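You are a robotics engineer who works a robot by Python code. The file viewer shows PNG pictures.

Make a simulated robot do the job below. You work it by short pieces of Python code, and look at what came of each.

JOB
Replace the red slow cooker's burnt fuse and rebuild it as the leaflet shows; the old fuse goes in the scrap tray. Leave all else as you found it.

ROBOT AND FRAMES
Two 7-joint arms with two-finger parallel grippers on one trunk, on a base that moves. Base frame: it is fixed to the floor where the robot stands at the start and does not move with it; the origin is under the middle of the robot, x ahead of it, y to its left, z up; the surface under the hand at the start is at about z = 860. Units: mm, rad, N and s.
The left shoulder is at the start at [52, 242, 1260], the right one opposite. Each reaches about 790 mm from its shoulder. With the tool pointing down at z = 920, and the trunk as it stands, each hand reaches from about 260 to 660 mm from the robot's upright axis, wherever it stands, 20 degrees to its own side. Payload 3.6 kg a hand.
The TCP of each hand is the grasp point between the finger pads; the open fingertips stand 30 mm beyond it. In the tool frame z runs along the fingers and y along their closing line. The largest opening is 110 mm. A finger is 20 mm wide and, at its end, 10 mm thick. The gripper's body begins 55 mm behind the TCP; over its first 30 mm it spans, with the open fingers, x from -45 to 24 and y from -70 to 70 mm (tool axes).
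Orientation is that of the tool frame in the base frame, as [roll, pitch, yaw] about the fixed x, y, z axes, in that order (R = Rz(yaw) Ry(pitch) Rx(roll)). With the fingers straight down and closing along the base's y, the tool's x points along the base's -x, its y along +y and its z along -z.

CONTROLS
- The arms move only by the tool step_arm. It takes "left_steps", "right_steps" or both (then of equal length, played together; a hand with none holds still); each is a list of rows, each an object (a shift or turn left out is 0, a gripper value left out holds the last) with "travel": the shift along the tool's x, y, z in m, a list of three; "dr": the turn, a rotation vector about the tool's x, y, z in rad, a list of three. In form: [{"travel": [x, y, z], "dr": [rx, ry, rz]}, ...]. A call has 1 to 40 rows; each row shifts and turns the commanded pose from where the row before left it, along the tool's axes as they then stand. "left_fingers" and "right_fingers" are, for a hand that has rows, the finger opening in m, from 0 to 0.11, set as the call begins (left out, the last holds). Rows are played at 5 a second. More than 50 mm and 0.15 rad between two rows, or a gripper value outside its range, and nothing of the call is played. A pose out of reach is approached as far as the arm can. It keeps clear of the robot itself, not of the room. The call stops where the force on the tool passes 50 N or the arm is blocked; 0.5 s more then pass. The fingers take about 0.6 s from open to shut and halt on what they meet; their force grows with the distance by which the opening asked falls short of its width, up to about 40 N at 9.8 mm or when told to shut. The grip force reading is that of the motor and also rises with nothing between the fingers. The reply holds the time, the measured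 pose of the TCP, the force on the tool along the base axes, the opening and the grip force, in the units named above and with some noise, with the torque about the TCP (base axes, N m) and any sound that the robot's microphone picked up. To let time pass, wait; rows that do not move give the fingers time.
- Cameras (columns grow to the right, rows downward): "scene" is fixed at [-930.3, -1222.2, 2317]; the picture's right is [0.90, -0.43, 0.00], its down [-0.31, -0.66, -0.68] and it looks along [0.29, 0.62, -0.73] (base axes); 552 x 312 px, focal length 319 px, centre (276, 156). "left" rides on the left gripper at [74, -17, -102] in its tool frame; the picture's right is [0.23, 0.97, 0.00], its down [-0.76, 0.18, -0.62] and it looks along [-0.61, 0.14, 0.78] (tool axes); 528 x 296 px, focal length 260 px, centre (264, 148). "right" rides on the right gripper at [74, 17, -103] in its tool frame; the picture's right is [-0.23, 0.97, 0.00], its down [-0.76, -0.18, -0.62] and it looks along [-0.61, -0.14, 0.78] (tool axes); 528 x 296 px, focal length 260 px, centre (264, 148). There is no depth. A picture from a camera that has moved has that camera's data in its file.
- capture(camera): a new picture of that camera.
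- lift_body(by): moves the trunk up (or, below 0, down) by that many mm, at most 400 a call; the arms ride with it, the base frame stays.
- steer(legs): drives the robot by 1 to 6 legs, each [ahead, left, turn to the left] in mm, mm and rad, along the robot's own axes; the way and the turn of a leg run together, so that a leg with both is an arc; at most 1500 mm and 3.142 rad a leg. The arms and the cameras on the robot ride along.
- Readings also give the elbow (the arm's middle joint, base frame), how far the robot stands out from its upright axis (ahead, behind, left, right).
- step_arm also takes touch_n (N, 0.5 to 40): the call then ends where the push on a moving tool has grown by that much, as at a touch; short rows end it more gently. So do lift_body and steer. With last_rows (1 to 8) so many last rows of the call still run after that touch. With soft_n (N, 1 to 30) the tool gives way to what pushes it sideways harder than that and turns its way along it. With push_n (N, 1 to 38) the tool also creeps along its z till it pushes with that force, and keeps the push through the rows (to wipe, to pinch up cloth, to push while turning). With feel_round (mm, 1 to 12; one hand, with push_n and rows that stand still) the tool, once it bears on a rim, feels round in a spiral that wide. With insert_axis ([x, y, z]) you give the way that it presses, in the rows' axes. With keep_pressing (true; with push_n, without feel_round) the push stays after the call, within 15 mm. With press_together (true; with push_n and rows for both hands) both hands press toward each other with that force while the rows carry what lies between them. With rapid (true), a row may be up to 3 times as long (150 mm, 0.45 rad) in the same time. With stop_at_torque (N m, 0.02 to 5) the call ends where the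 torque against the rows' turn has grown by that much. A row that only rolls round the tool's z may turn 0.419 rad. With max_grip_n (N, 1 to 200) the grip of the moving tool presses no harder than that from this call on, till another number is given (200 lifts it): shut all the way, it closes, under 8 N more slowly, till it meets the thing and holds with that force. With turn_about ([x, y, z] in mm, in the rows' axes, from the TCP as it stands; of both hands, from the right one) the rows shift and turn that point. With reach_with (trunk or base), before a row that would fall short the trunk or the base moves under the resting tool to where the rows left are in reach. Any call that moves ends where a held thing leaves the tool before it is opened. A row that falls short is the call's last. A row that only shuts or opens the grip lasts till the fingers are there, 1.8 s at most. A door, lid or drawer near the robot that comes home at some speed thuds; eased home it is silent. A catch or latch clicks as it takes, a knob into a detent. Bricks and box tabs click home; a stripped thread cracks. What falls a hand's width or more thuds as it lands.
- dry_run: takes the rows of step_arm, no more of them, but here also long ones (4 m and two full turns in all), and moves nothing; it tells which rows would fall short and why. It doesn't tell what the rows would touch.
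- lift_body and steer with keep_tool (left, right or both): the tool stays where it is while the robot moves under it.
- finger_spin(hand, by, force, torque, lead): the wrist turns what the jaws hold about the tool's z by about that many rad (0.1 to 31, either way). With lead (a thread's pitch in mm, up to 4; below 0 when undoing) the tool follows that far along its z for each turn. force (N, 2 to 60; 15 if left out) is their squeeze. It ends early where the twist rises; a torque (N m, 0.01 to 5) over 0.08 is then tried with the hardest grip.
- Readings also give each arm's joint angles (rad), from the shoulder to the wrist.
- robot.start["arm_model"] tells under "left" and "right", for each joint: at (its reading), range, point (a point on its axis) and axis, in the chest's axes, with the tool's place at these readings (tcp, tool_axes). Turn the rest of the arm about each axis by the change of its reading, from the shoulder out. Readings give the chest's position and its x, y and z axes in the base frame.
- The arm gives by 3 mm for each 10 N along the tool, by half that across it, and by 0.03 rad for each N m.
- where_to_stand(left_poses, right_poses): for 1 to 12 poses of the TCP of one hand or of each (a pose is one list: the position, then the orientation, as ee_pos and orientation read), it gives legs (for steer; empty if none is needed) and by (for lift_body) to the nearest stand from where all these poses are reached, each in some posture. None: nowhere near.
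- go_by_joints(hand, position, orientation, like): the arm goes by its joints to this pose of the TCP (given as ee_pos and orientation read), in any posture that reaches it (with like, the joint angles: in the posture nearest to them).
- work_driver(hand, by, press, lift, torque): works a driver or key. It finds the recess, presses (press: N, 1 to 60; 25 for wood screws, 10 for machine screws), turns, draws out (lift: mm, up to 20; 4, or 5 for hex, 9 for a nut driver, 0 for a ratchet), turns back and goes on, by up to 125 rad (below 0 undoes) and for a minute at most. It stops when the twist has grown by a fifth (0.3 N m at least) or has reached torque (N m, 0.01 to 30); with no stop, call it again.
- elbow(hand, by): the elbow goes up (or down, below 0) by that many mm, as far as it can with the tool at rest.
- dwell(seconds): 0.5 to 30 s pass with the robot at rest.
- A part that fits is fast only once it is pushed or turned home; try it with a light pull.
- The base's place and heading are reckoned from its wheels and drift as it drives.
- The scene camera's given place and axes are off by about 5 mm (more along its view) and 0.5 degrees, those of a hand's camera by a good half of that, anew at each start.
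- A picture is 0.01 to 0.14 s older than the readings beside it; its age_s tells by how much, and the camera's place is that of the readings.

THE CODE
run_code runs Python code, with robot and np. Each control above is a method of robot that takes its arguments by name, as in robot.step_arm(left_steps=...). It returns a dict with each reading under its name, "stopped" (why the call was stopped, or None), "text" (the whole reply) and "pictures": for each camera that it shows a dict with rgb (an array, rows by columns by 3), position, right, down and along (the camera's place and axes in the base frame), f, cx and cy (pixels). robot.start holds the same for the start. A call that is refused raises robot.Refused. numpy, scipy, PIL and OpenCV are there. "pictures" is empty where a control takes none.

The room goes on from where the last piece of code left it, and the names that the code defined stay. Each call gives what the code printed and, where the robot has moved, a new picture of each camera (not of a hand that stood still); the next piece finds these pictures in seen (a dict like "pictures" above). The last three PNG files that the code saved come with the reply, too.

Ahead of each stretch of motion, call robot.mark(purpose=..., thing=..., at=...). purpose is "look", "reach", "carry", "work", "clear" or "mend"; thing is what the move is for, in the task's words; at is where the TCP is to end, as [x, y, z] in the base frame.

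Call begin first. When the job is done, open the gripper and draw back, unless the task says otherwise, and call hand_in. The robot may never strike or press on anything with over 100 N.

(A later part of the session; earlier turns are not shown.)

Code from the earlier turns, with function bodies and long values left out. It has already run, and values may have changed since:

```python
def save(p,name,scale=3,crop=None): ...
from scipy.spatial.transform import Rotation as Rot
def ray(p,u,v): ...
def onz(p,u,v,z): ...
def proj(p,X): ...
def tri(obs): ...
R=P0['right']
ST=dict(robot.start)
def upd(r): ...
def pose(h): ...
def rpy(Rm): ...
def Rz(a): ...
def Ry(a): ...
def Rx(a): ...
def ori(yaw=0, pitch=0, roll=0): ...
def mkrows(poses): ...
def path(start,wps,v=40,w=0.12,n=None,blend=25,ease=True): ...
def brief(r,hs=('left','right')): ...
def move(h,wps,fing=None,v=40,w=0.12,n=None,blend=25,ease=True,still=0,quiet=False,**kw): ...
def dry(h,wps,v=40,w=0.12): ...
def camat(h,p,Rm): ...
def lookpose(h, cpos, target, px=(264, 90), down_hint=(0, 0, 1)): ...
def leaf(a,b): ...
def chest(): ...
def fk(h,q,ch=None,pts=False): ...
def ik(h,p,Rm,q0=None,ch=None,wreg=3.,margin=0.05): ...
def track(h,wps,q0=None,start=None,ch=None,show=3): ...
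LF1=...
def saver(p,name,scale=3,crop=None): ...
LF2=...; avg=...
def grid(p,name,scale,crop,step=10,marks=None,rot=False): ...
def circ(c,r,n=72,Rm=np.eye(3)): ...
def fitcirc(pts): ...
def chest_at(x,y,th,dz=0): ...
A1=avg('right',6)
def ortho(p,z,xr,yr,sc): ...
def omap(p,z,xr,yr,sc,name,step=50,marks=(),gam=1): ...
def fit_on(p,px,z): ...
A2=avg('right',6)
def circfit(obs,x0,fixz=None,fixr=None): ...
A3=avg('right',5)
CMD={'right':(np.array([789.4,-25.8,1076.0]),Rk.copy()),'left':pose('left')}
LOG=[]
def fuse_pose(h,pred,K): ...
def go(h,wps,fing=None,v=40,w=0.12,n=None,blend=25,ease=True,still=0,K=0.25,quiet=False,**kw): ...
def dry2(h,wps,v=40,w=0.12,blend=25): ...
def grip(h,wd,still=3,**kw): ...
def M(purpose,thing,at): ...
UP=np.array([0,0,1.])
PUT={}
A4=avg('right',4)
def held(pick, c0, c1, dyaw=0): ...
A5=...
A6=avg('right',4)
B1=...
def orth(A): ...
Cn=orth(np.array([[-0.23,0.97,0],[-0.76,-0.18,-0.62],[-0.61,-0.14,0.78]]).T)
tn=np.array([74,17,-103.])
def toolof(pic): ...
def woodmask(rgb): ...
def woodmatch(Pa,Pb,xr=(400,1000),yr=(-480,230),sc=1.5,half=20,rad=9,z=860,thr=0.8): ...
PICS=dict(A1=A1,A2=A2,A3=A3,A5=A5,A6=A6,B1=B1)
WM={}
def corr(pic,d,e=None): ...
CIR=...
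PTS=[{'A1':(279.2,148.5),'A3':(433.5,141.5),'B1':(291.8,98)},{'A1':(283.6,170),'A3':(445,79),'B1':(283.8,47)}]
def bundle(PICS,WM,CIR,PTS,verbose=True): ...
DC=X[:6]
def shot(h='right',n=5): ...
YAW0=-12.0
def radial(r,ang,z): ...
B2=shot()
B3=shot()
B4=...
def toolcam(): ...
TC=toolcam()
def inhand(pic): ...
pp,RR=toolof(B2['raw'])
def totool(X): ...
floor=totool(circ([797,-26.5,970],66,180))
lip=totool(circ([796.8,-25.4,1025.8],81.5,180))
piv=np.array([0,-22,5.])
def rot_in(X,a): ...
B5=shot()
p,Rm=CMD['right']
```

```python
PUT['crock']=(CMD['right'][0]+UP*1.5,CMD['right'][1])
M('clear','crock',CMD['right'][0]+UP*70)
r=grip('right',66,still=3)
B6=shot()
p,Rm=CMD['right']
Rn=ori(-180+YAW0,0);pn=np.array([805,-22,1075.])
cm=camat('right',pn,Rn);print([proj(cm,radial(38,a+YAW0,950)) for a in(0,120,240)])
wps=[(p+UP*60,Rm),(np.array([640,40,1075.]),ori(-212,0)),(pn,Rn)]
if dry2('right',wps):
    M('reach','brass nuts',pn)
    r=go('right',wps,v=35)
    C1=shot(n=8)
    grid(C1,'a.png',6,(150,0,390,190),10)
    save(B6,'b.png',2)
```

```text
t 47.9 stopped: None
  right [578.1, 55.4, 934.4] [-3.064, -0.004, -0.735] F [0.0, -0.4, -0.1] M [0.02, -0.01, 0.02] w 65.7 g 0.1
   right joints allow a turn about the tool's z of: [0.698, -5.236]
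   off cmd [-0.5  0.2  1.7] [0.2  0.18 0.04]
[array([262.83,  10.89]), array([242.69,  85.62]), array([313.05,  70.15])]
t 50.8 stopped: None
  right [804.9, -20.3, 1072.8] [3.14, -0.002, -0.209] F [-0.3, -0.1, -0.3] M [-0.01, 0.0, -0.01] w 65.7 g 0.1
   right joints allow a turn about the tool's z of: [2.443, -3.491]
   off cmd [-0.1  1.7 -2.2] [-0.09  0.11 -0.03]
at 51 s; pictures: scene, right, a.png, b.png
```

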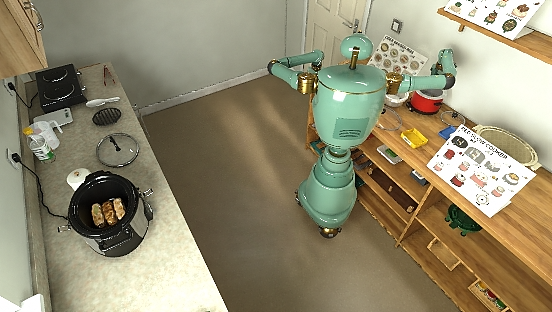

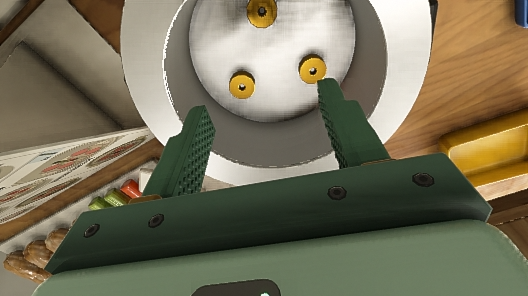

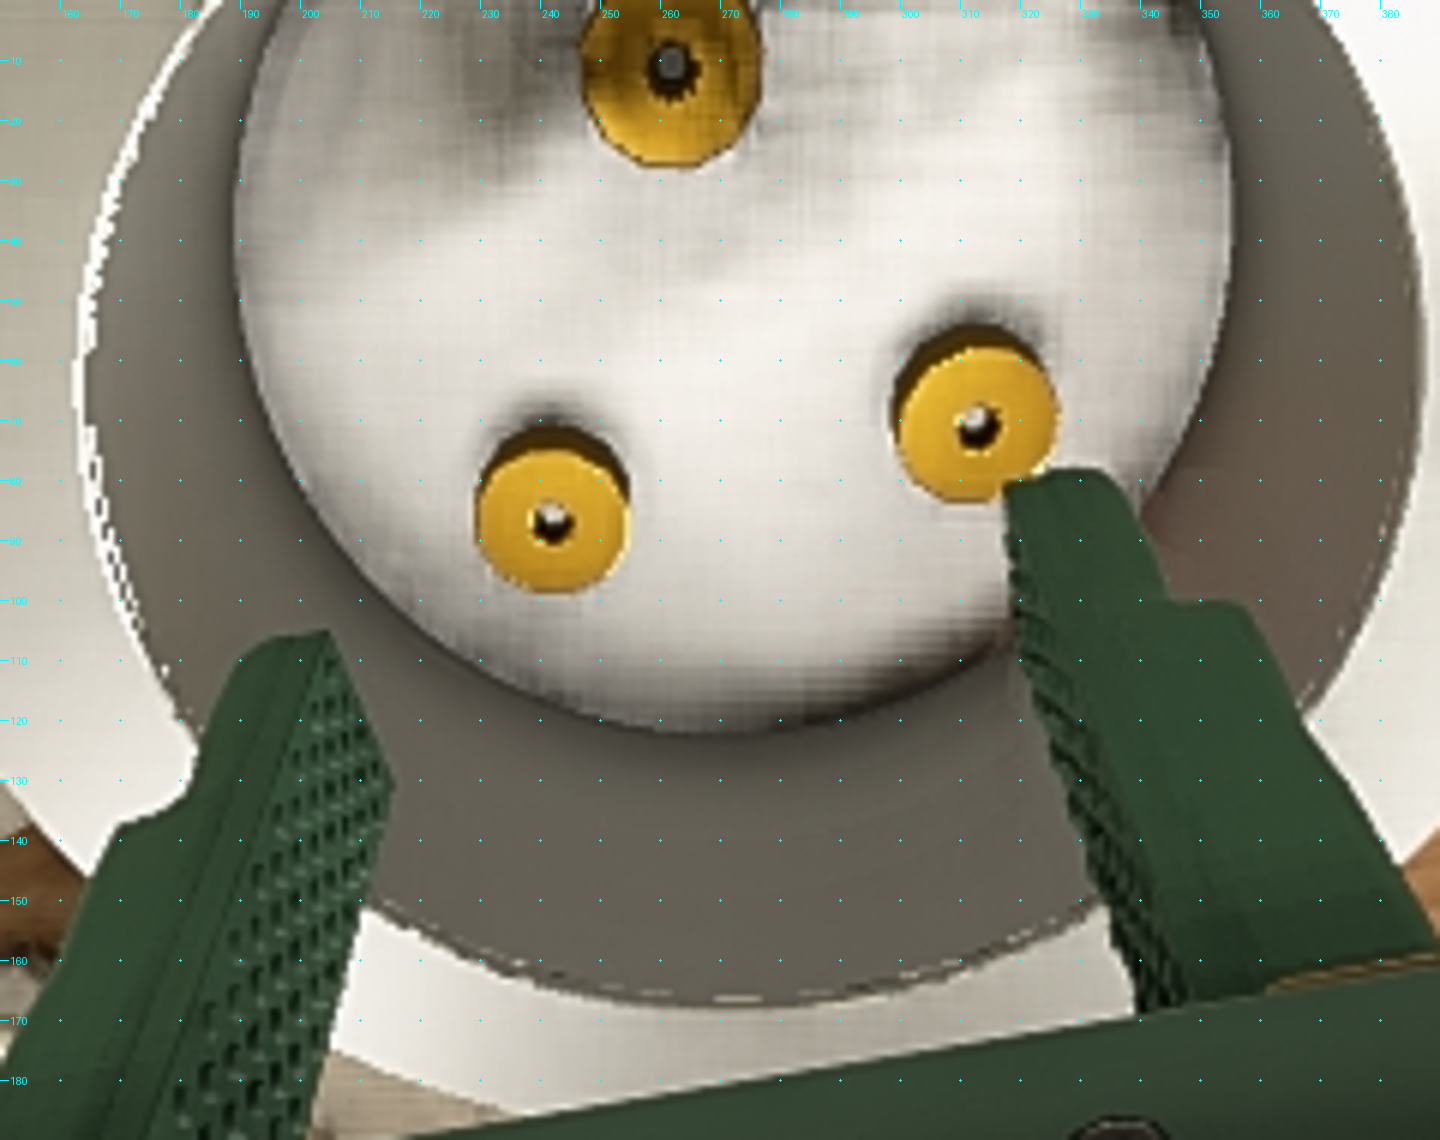

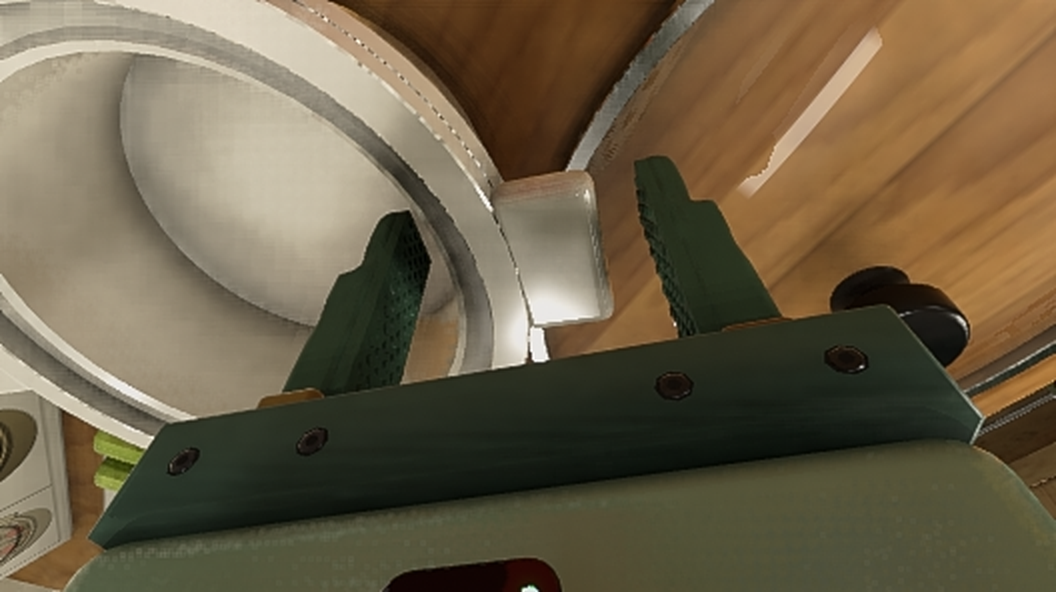

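```python
npx=[(261.8,11.5),(242,87),(312.8,70.8)]
for z in(935,940,945,950,955):
    N=np.array([onz(C1,u,v,z) for u,v in npx]);c=N.mean(0)
    print(z,c,np.linalg.norm(N-c,axis=1),np.degrees(np.arctan2(N[:,1]-c[1],N[:,0]-c[0])),'nut dia',np.linalg.norm(onz(C1,229,87,z)-onz(C1,255,87,z)))
flo=[(196,0),(190,22),(189,42),(193,66),(201,86),(222,108),(245,119),(268,122.5),(295,118),(316,108),(343,80),(353,55),(355.5,35),(353,14),(349,0)]
for z in(925,930,935,940,945): print('floor',z,fit_on(C1,flo,z)[:2])
rim=[(184,0),(168,28),(162,60),(166,92),(180,123),(211,152),(240,164),(272,168.5),(305,164),(333,152),(367,120),(382,92),(387.5,58),(383,26),(369,0)]
for z in(1000,1004,1008): print('rim',z,fit_on(C1,rim,z)[:2])
```

```text
935 [793.42 -25.48 935.  ] [41.42 41.49 41.36] [ -11.7   108.46 -131.53] nut dia 26.329997789773643
940 [795.08 -26.08 940.  ] [40.58 40.65 40.51] [ -11.7   108.46 -131.53] nut dia 25.793045860993352
945 [796.74 -26.69 945.  ] [39.73 39.8  39.67] [ -11.7   108.46 -131.53] nut dia 25.256093932213037
950 [798.4 -27.3 950. ] [38.89 38.96 38.83] [ -11.7   108.46 -131.53] nut dia 24.719142003432708
955 [800.07 -27.91 955.  ] [38.04 38.11 37.98] [ -11.7   108.46 -131.53] nut dia 24.18219007465238
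floor 925 (array([795.46, -25.63]), np.float64(79.65372303620096))
floor 930 (array([797.02, -26.21]), np.float64(78.09298833611142))
floor 935 (array([798.58, -26.79]), np.float64(76.53225363602203))
floor 940 (array([800.13, -27.37]), np.float64(74.97151893592432))
floor 945 (array([801.69, -27.95]), np.float64(73.41078423584267))
rim 1000 (array([793.98, -25.34]), np.float64(81.40343676982909))
rim 1004 (array([795.78, -26.01]), np.float64(79.59628081540764))
rim 1008 (array([797.58, -26.67]), np.float64(77.789124860991))
at 51 s; pictures: none, as the robot has not moved
```

```python
def onx(p,u,v,x):
    o,d=ray(p,u,v);return o+d*(x-o[0])/d[0]
for uv in[(357.2,72),(367,69),(376,70),(392,90),(407,90),(422,109),(440,126),(461,147),(468,147),(490,169),(432,152),(442,152),(492,208)]:
    print(uv,onx(TC,*uv,10),onx(TC,*uv,13))
print('rail',onx(TC,442,152,24),onx(TC,492,208,24),onx(TC,62,168*0+211*1,24))
grid(inhand(B4),'a.png',7,(280,70,400,190),10)
```

```text
(357.2, 72) [10.   55.34 28.75] [13.   53.67 22.53]
(367, 69) [10.   60.84 29.79] [13.   58.92 23.52]
(376, 70) [10.   64.44 26.29] [13.   62.36 20.18]
(392, 90) [10.   63.88  2.73] [13.   61.82 -2.31]
(407, 90) [10.   69.39  0.1 ] [13.   67.08 -4.82]
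(422, 109) [ 10.    68.32 -16.47] [ 13.    66.06 -20.63]
(440, 126) [ 10.    68.88 -28.96] [ 13.    66.59 -32.56]
(461, 147) [ 10.    69.12 -41.39] [ 13.    66.82 -44.42]
(468, 147) [ 10.    70.92 -41.92] [ 13.    68.54 -44.93]
(490, 169) [ 10.    70.95 -52.33] [ 13.    68.57 -54.87]
(432, 152) [ 10.    60.2  -41.44] [ 13.    58.31 -44.47]
(442, 152) [ 10.    62.91 -42.21] [ 13.    60.89 -45.2 ]
(492, 208) [ 10.    63.44 -65.16] [ 13.    61.4  -67.11]
rail [ 24.    53.5  -56.18] [ 24.    53.92 -74.27] [ 24.   -61.54 -54.07]
at 51 s; pictures: a.png
```

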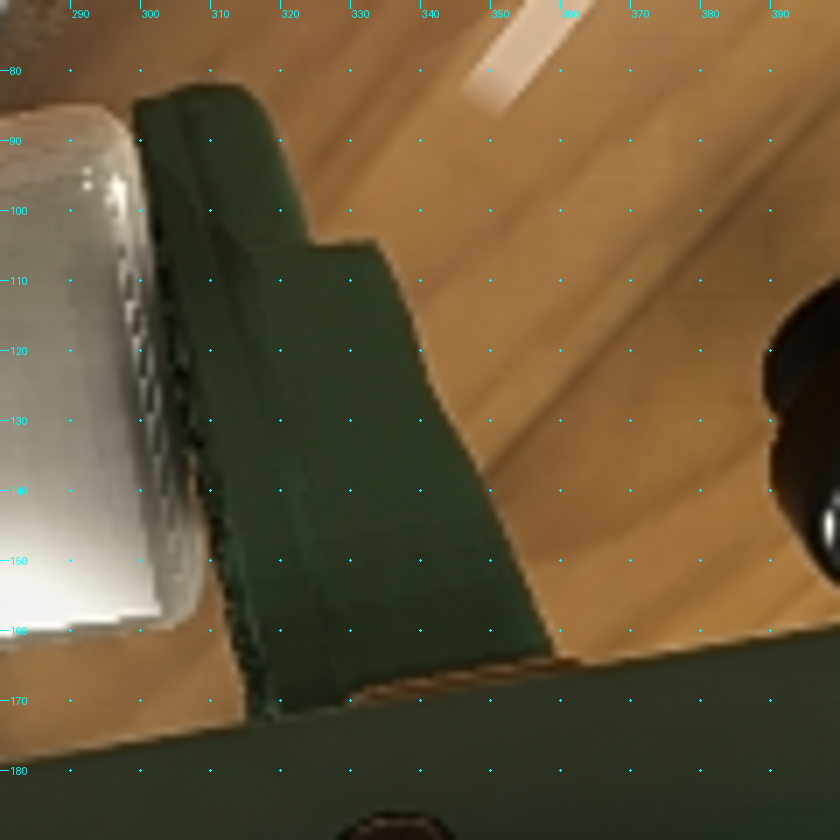

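```python
az,tl=np.radians(13.12),np.radians(38.52)
_r=np.array([-np.sin(az),np.cos(az),0]);_a=np.array([-np.sin(tl)*np.cos(az),-np.sin(tl)*np.sin(az),np.cos(tl)])
Cn=np.c_[_r,np.cross(_a,_r),_a];tn=np.array([74.0,17.2,-102.6])
SAMP=[(R,[382.0,-153.9,1027.9],[3.14,0.002,-3.14]),(LF1,[395.3,-438.6,1094.9],[-2.964,0.336,-3.112]),(LF2,[437.2,-567.9,1122.8],[-3.027,0.654,2.852]),(A1,[602.8,-88.8,1190.1],[3.139,0.05,2.942]),(A2,[786.1,-28.0,1148.7],[3.139,-0.383,-0.007]),(A3,[789.7,-26.3,1075.6],[-3.138,-0.388,0.002]),(A4,[790.9,-24.8,1076.6],[-3.138,-0.384,0.001]),(A5,[881.4,-214.8,1023.7],[-3.14,-0.385,0.44]),(A6,[879.7,-215.4,916.6],[-3.138,-0.386,0.439]),(B1,[779.3,-118.1,1102.7],[3.14,0.0,-0.19]),(B2['raw'],[778.2,-115.7,1024.7],[-3.138,-0.002,-0.206]),(B3['raw'],[781.1,-114.4,1048.1],[3.133,-0.001,-0.207]),(B4['raw'],[578.7,53.2,962.8],[3.138,0.012,-0.733]),(B6['raw'],[578.1,55.4,934.4],[-3.064,-0.004,-0.735]),(C1['raw'],[804.9,-20.3,1072.8],[3.14,-0.002,-0.209])]
E=[]
for pic,p,o in SAMP:
    pc_,Rc_=toolof(pic);Rm=Rot.from_euler('xyz',o).as_matrix()
    E.append(np.r_[Rc_.T@(np.array(p)-pc_),1000*Rot.from_matrix(Rc_.T@Rm).as_rotvec()])
E=np.array(E);print(E);print(E.mean(0),E.std(0))
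X=bundle(PICS,WM,CIR,PTS);DC=X[:6];TC=toolcam()
```

```text
[[ 1.79  1.19 -0.49 -2.7  -2.15 -1.31]
 [-0.88 -0.59 -0.31  1.31 -1.76 -2.42]
 [ 2.1  -1.07 -0.23 -0.91  1.72 -1.58]
 [ 0.75  0.89 -0.29  0.36  0.89 -1.03]
 [-0.79 -1.14  0.25 -0.93 -0.77 -0.17]
 [-0.23  0.87  1.17 -2.14  1.5  -0.47]
 [ 1.04 -0.65  0.35 -3.03 -0.48  1.34]
 [ 1.35 -0.9   0.24 -0.17  1.89 -1.27]
 [ 0.1   0.09 -1.8   2.55 -0.56 -0.84]
 [ 0.96  0.29  0.72  0.4   0.7  -1.31]
 [ 0.89 -0.46  1.48 -0.71  2.03  1.1 ]
 [ 1.06 -0.43 -0.37 -2.71  0.04  0.52]
 [-0.18  0.19 -0.19  3.2   1.7  -2.49]
 [-1.05  0.22  0.45 -3.53  1.82  0.44]
 [ 0.19 -0.92 -0.34 -1.63  1.45  0.4 ]]
[ 0.47 -0.16  0.04 -0.71  0.53 -0.61] [0.94 0.73 0.75 1.95 1.34 1.15]
d [ 1.    1.88 -5.79] [ 0.2  -0.08  0.09] sd [0.33 0.64 1.51] [0.11 0.1  0.12]
[ 860.35   -0.41   29.92    9.63  796.71  -25.33 1008.05  106.02 1026.84   91.72 1026.37   81.53  752.46 -131.61 1025.11  792.43 -140.03 1025.52]
{'prior': 0.86, 'pose': 0.56, 'wood': 0.58, 'circ': 1.64, 'pts': 0.35, 'fing': 0.86}
at 51 s; pictures: none, as the robot has not moved
```

```python
def meas(h,r=None):
    p,Rm=pose(h)
    if h!='right': return p,Rm
    pic=(r or {}).get('pictures',{}).get(h) or robot.capture(camera=h)['pictures'][h]
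    p2,R2=toolof(pic)
    return (p+p2)/2,Rm@Rot.from_rotvec(Rot.from_matrix(Rm.T@R2).as_rotvec()/2).as_matrix()
MEAS={}
def fuse_pose(h,pred,K,r=None):
    p,Rm=MEAS[h]=meas(h,r);dp=p-pred[0];dr=Rot.from_matrix(pred[1].T@Rm).as_rotvec()
    CMD[h]=(pred[0]+K*dp,pred[1]@Rot.from_rotvec(K*dr).as_matrix())
    return dp,dr
def go(h,wps,fing=None,v=40,w=0.12,n=None,blend=25,ease=True,still=0,K=0.5,quiet=False,**kw):
    ps=path(CMD[h],wps,v,w,n,blend,ease) if wps else [CMD[h]]
    rows=mkrows(ps)+[{'travel':[0,0,0]}]*still
    for i in range(0,len(rows),40):
        a={h+'_steps':rows[i:i+40]}
        if fing is not None: a[h+'_fingers']=fing/1000
        r=upd(robot.step_arm(**a,**kw))
        if r['stopped'] or 'out of reach' in r['text']: break
    bad=bool(r['stopped']) or 'out of reach' in r['text'] or any(k in kw for k in('push_n','soft_n'))
    dp,dr=fuse_pose(h,ps[-1],1 if bad else K,r)
    LOG.append((h,ps[-1],MEAS[h],r['stopped']))
    if not quiet or bad:
        brief(r,(h,));print('   meas',MEAS[h][0],'off cmd',dp,np.degrees(dr))
    r['bad']=bad
    return r
def shot(h='right',n=5):
    raw=avg(h,n);q=dict(raw)
    if h=='right':
        p,Rm=MEAS.get(h) or toolof(raw);A=Rm@Cn
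        q.update(position=p+Rm@tn,right=A[:,0],down=A[:,1],along=A[:,2]);q=corr(q,DC);q['tool']=(p,Rm)
    q['raw']=raw;q['cmd']=CMD[h];return q
C1=dict(corr(C1['raw'],DC),raw=C1['raw'])
CMD['right']=(meas('right')[0],CMD['right'][1])
NUT=[np.r_[np.array([796.8,-26.2])+39.8*np.array([np.cos(a),np.sin(a)]),945] for a in np.radians([-11.7,108.4,-131.6])]
M('reach','brass nut',NUT[0]+UP*21)
r=go('right',[(NUT[0]+UP*70,Rn),(NUT[0]+UP*48,Rn)],fing=40,v=25,blend=10)
C2=shot(n=8)
grid(C2,'a.png',7,(170,20,370,200),10,marks=[circ(NUT[0],12.4),NUT[0],NUT[1],NUT[2]])
```

```text
t 52.5 stopped: None
  right [835.8, -33.8, 995.6] [3.14, -0.002, -0.209] F [-1.1, -0.2, 0.1] M [-0.01, 0.0, -0.01] w 40.0 g 0.1
   right joints allow a turn about the tool's z of: [2.443, -3.491]
   meas [836.69 -33.8  994.77] off cmd [0.92 0.47 1.77] [-0.1   0.07 -0.03]
at 52 s; pictures: scene, right, a.png
```

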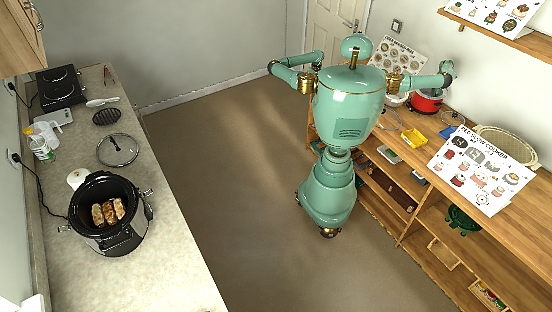

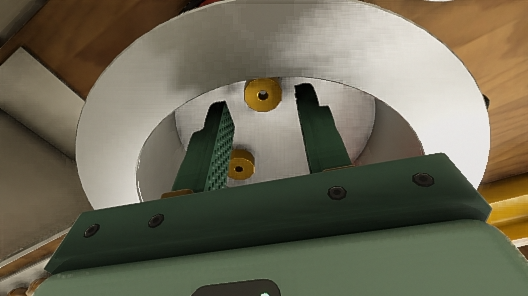

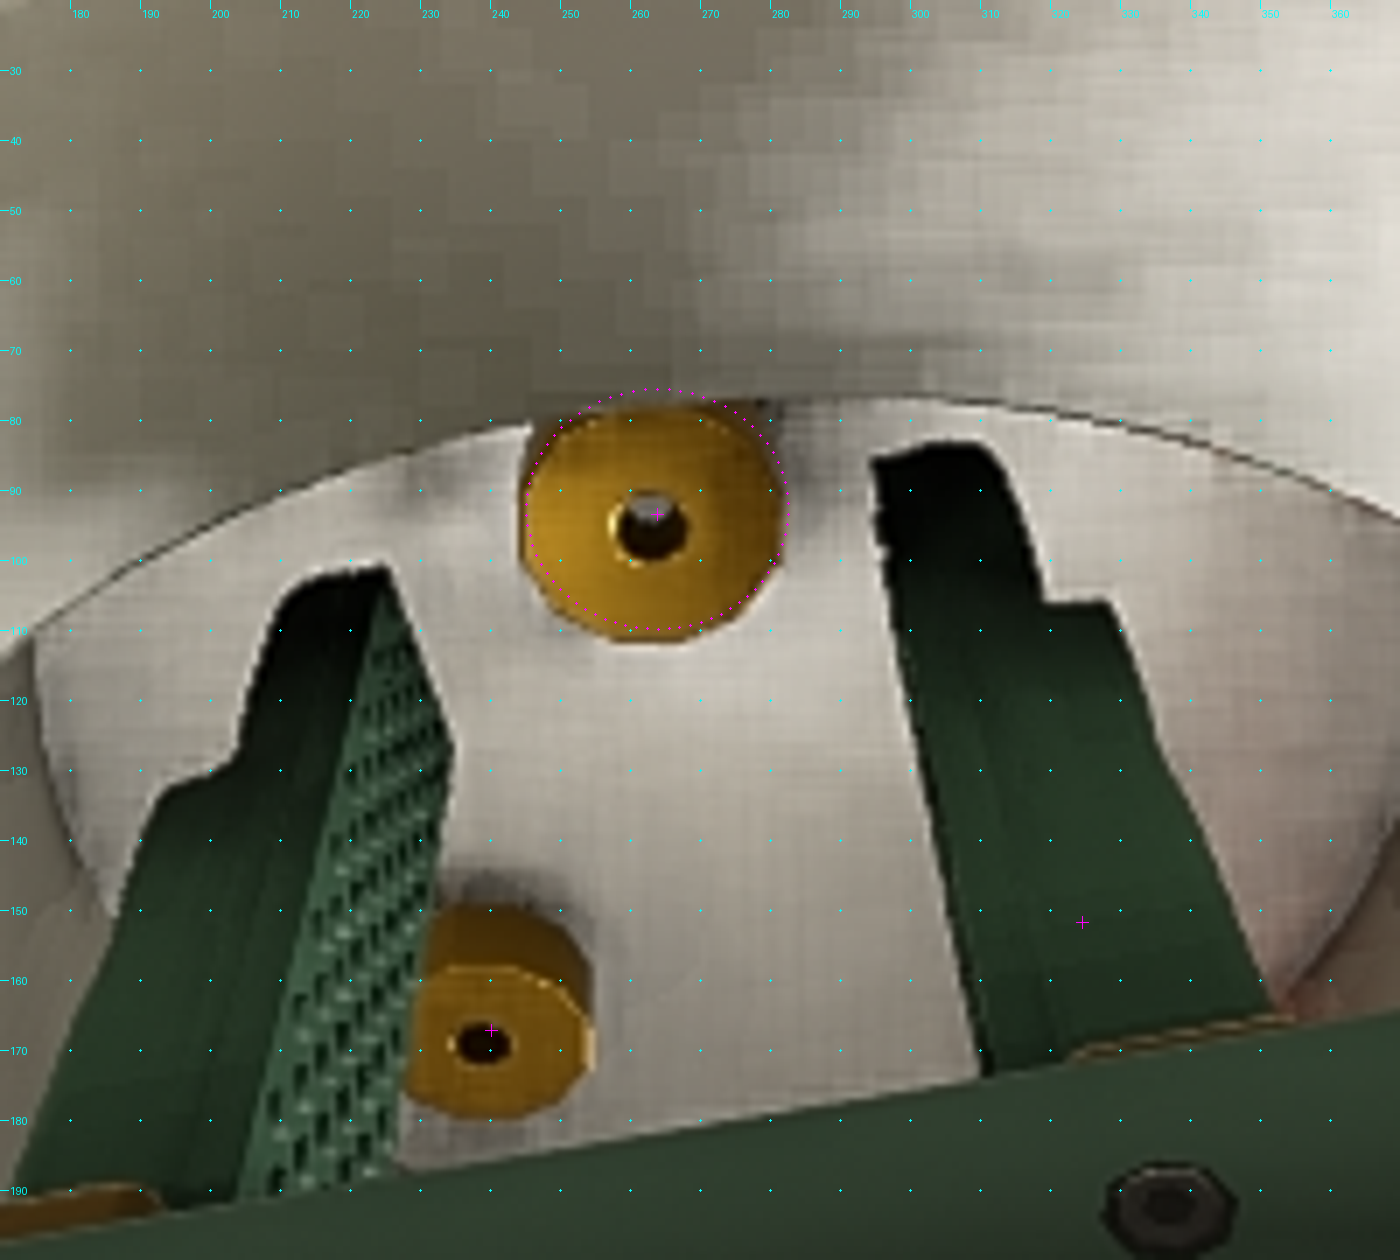

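```python
print(tri([(C1,261.8,11.5),(C2,262.8,95.3)]),tri([(C1,242,87),(C2,238.8,168.8)]))
for z in(945,947):
    print(z,[onz(C1,*q,z) for q in npx],onz(C2,262.8,95.3,z),onz(C2,238.8,168.8,z))
print('floor',circfit([(C1,flo),(C2,[(174.7,111),(176,128),(181,142),(186,150),(370,134),(363,151),(352,163)])],[797,-26,932,78]))
print('rim',circfit([(C1,rim),(C2,[(175,110),(200,96),(230,84),(246,80),(285,76.5),(310,77.5),(345,85),(369,94)])],[797,-26,1006,78]))
```

```text
(array([836.45, -34.41, 948.89]), [array([-0.7,  0. ]), array([ 0.9, -0. ])]) (array([785.7 ,  10.96, 948.61]), [array([-0.7, -0. ]), array([0.9, 0. ])])
945 [array([835.57, -34.6 , 945.  ]), array([783.98,  11.35, 945.  ]), array([770.18, -56.25, 945.  ])] [834.93 -33.02 945.  ] [783.21  13.43 945.  ]
947 [array([835.9 , -34.78, 947.  ]), array([784.75,  10.79, 947.  ]), array([771.07, -56.24, 947.  ])] [835.84 -33.46 947.  ] [784.77  12.41 947.  ]
floor (array([797.26, -25.96, 930.73]), np.float64(78.08), 0.65)
rim (array([ 799.02,  -27.  , 1011.72]), np.float64(76.36), 0.3)
at 52 s; pictures: none, as the robot has not moved
```

```python
NUT=[np.array([835.9,-34.0,947.]),np.array([784.8,11.6,947.]),np.array([771.0,-55.7,947.])]
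M('reach','brass nut',NUT[0]+UP*20)
r=go('right',[(NUT[0]+UP*19.5,Rn)],v=5,ease=False,touch_n=3,still=0)
C3=shot()
grid(C3,'a.png',7,(170,20,370,200),10,marks=[circ(NUT[0],12.4),NUT[0],NUT[1],NUT[2]])
```

```text
t 54.0 stopped: None
  right [835.4, -34.5, 968.0] [3.14, -0.001, -0.209] F [0.7, -1.1, -0.6] M [-0.01, 0.0, -0.01] w 40.0 g 0.1
   right joints allow a turn about the tool's z of: [2.443, -3.491]
   meas [835.56 -34.67 967.7 ] off cmd [-0.34 -0.67  1.2 ] [-0.08  0.06  0.03]
at 54 s; pictures: scene, right, a.png
```

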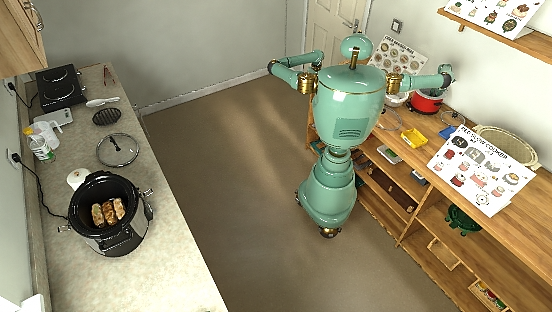

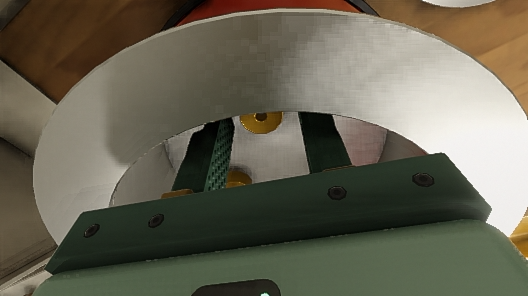

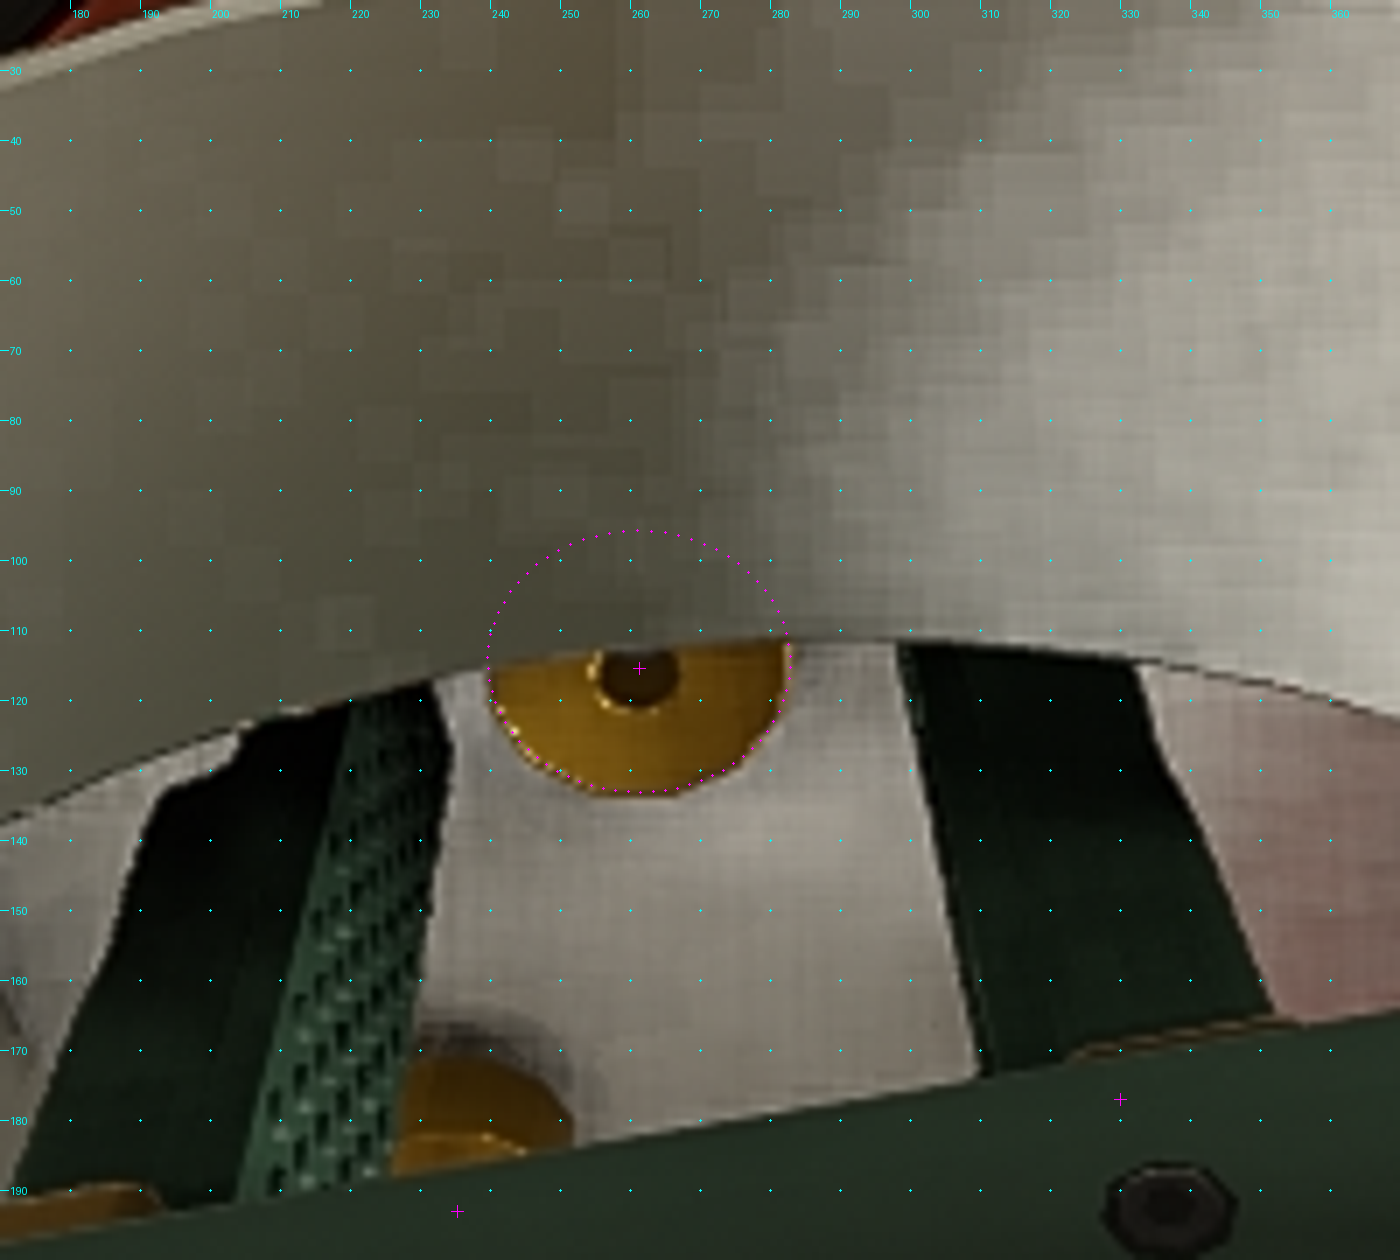

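```python
def spin(by,**kw):
    r=upd(robot.finger_spin(hand='right',by=by,**kw));fuse_pose('right',CMD['right'],1,r)
    brief(r,('right',));print('   meas',MEAS['right'][0],ST['right_joint angles']);return r
NZ0={0:MEAS['right'][0].copy()}
M('work','brass nut',CMD['right'][0]+UP*6)
r=spin(-31,force=15,torque=0.3,lead=-1.0)
C4=shot()
grid(C4,'a.png',7,(170,20,370,200),10)
```

```text
t 116.8 stopped: None
  right [836.6, -33.9, 971.4] [-3.141, -0.015, 2.945] F [-0.6, 0.3, 0.8] M [0.03, 0.04, -0.02] w 39.3 g 0.1
   fingers rolled: -15.708 | strokes: 6
   meas [837.4  -34.01 971.11] [0.773, 1.482, -0.922, 1.107, -1.988, 1.597, -2.684]
at 117 s; pictures: scene, right, a.png
```

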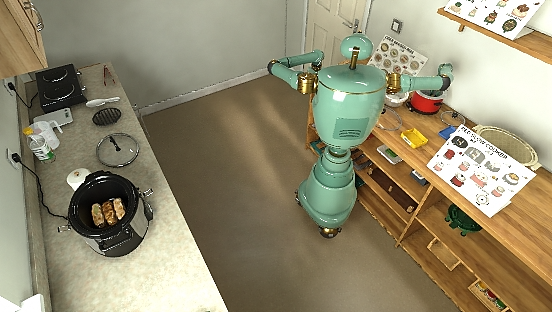

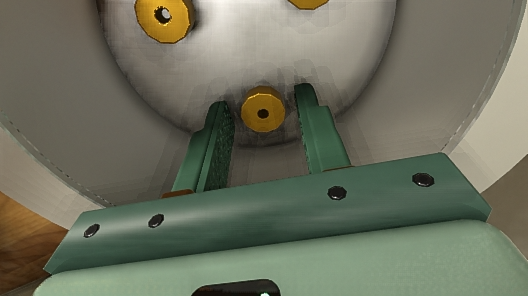

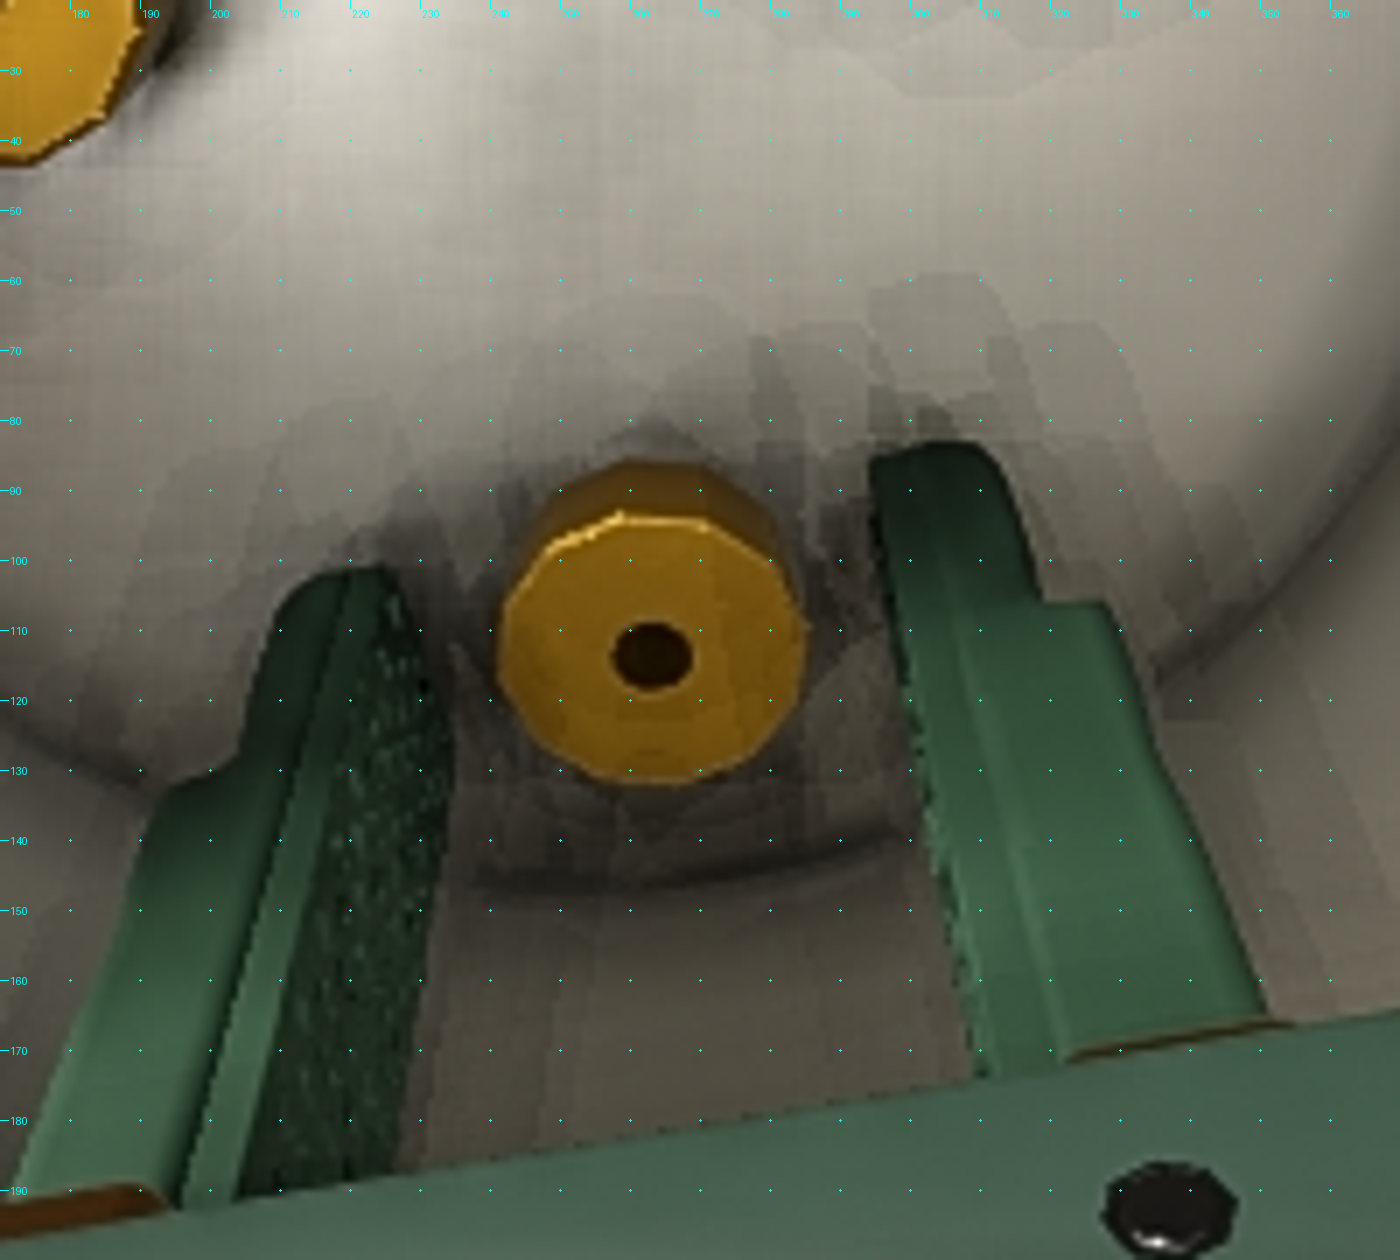

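```python
r=spin(-31,force=15,torque=0.3,lead=-1.0)
C5=shot()
grid(C5,'a.png',7,(170,20,370,200),10)
```

```text
t 190.0 stopped: it has come off its thread and is still held
  right [836.2, -33.9, 980.0] [-3.141, -0.019, 2.978] F [-0.3, 1.5, 0.1] M [0.06, -0.01, -0.01] w 24.4 g 12.2
   fingers rolled: -15.708 | strokes: 6 | stopped: it has come off its thread and is still held
   meas [836.04 -33.61 980.53] [0.661, 1.482, -0.766, 1.117, -2.032, 1.644, -2.733]
at 190 s; pictures: scene, right, a.png
```

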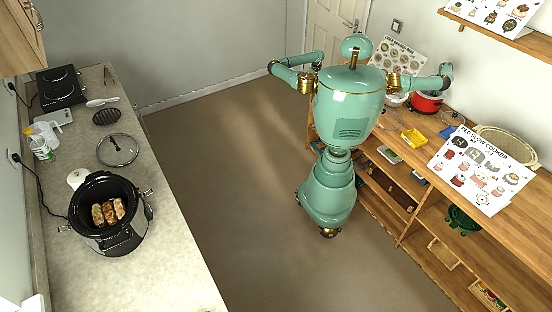

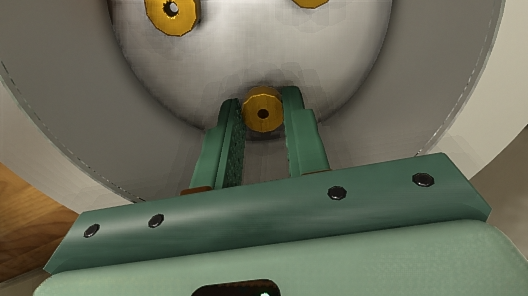

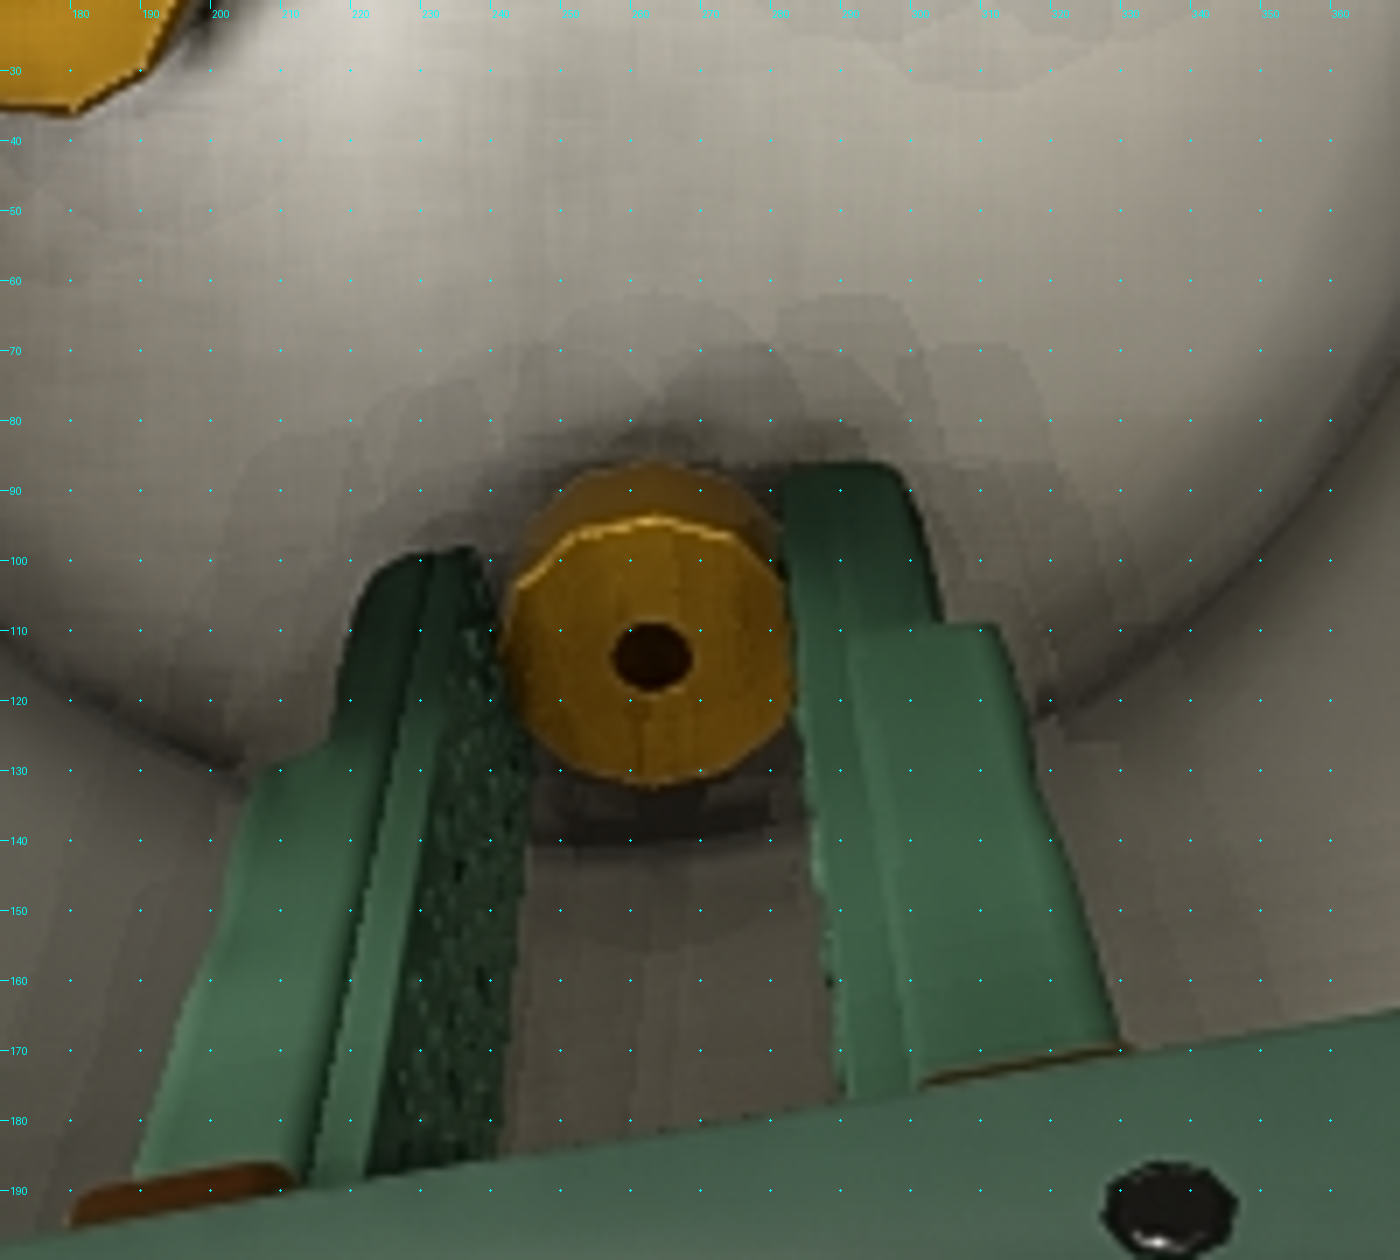

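```python
OFF={0:MEAS['right']};NUTIMG={0:C5}
cA1,cA2,cA3,cB1=[corr(p,DC) for p in(A1,A2,A3,B1)];cB2=corr(B2['raw'],DC);cB3=corr(B3['raw'],DC)
print('handle near corner',tri([(cB1,296.5,74.5),(cA1,271.5,127.5)]))
print('handle far corner',tri([(cB1,289,23),(cA1,277.5,149.5),(cB2,305,48)]))
print('scrap far right',tri([(cB1,455,122),(cB2,498,155),(cB3,483,142),(cA1,109,39)]))
grid(cB1,'a.png',8,(370,90,480,180),10)
im=omap(cB1,885,(400,700),(-380,-50),3,'b.png',step=20)
im=omap(corr(R,DC),885,(400,700),(-380,-50),3,'c.png',step=20)
```

```text
handle near corner (array([ 747.9 , -139.03,  977.78]), [array([ 0.6, -0.1]), array([ 0.4, -0.1])])
handle far corner (array([ 792.92, -149.11,  977.27]), [array([ 1.2, -1.1]), array([-0.3,  0. ]), array([-2.4,  1.5])])
scrap far right (array([ 553.6 , -315.58,  896.27]), [array([-1.5, -0.2]), array([-1.2, -1. ]), array([0.6, 1.1]), array([-1.4,  0.8])])
at 190 s; pictures: a.png, b.png, c.png
```

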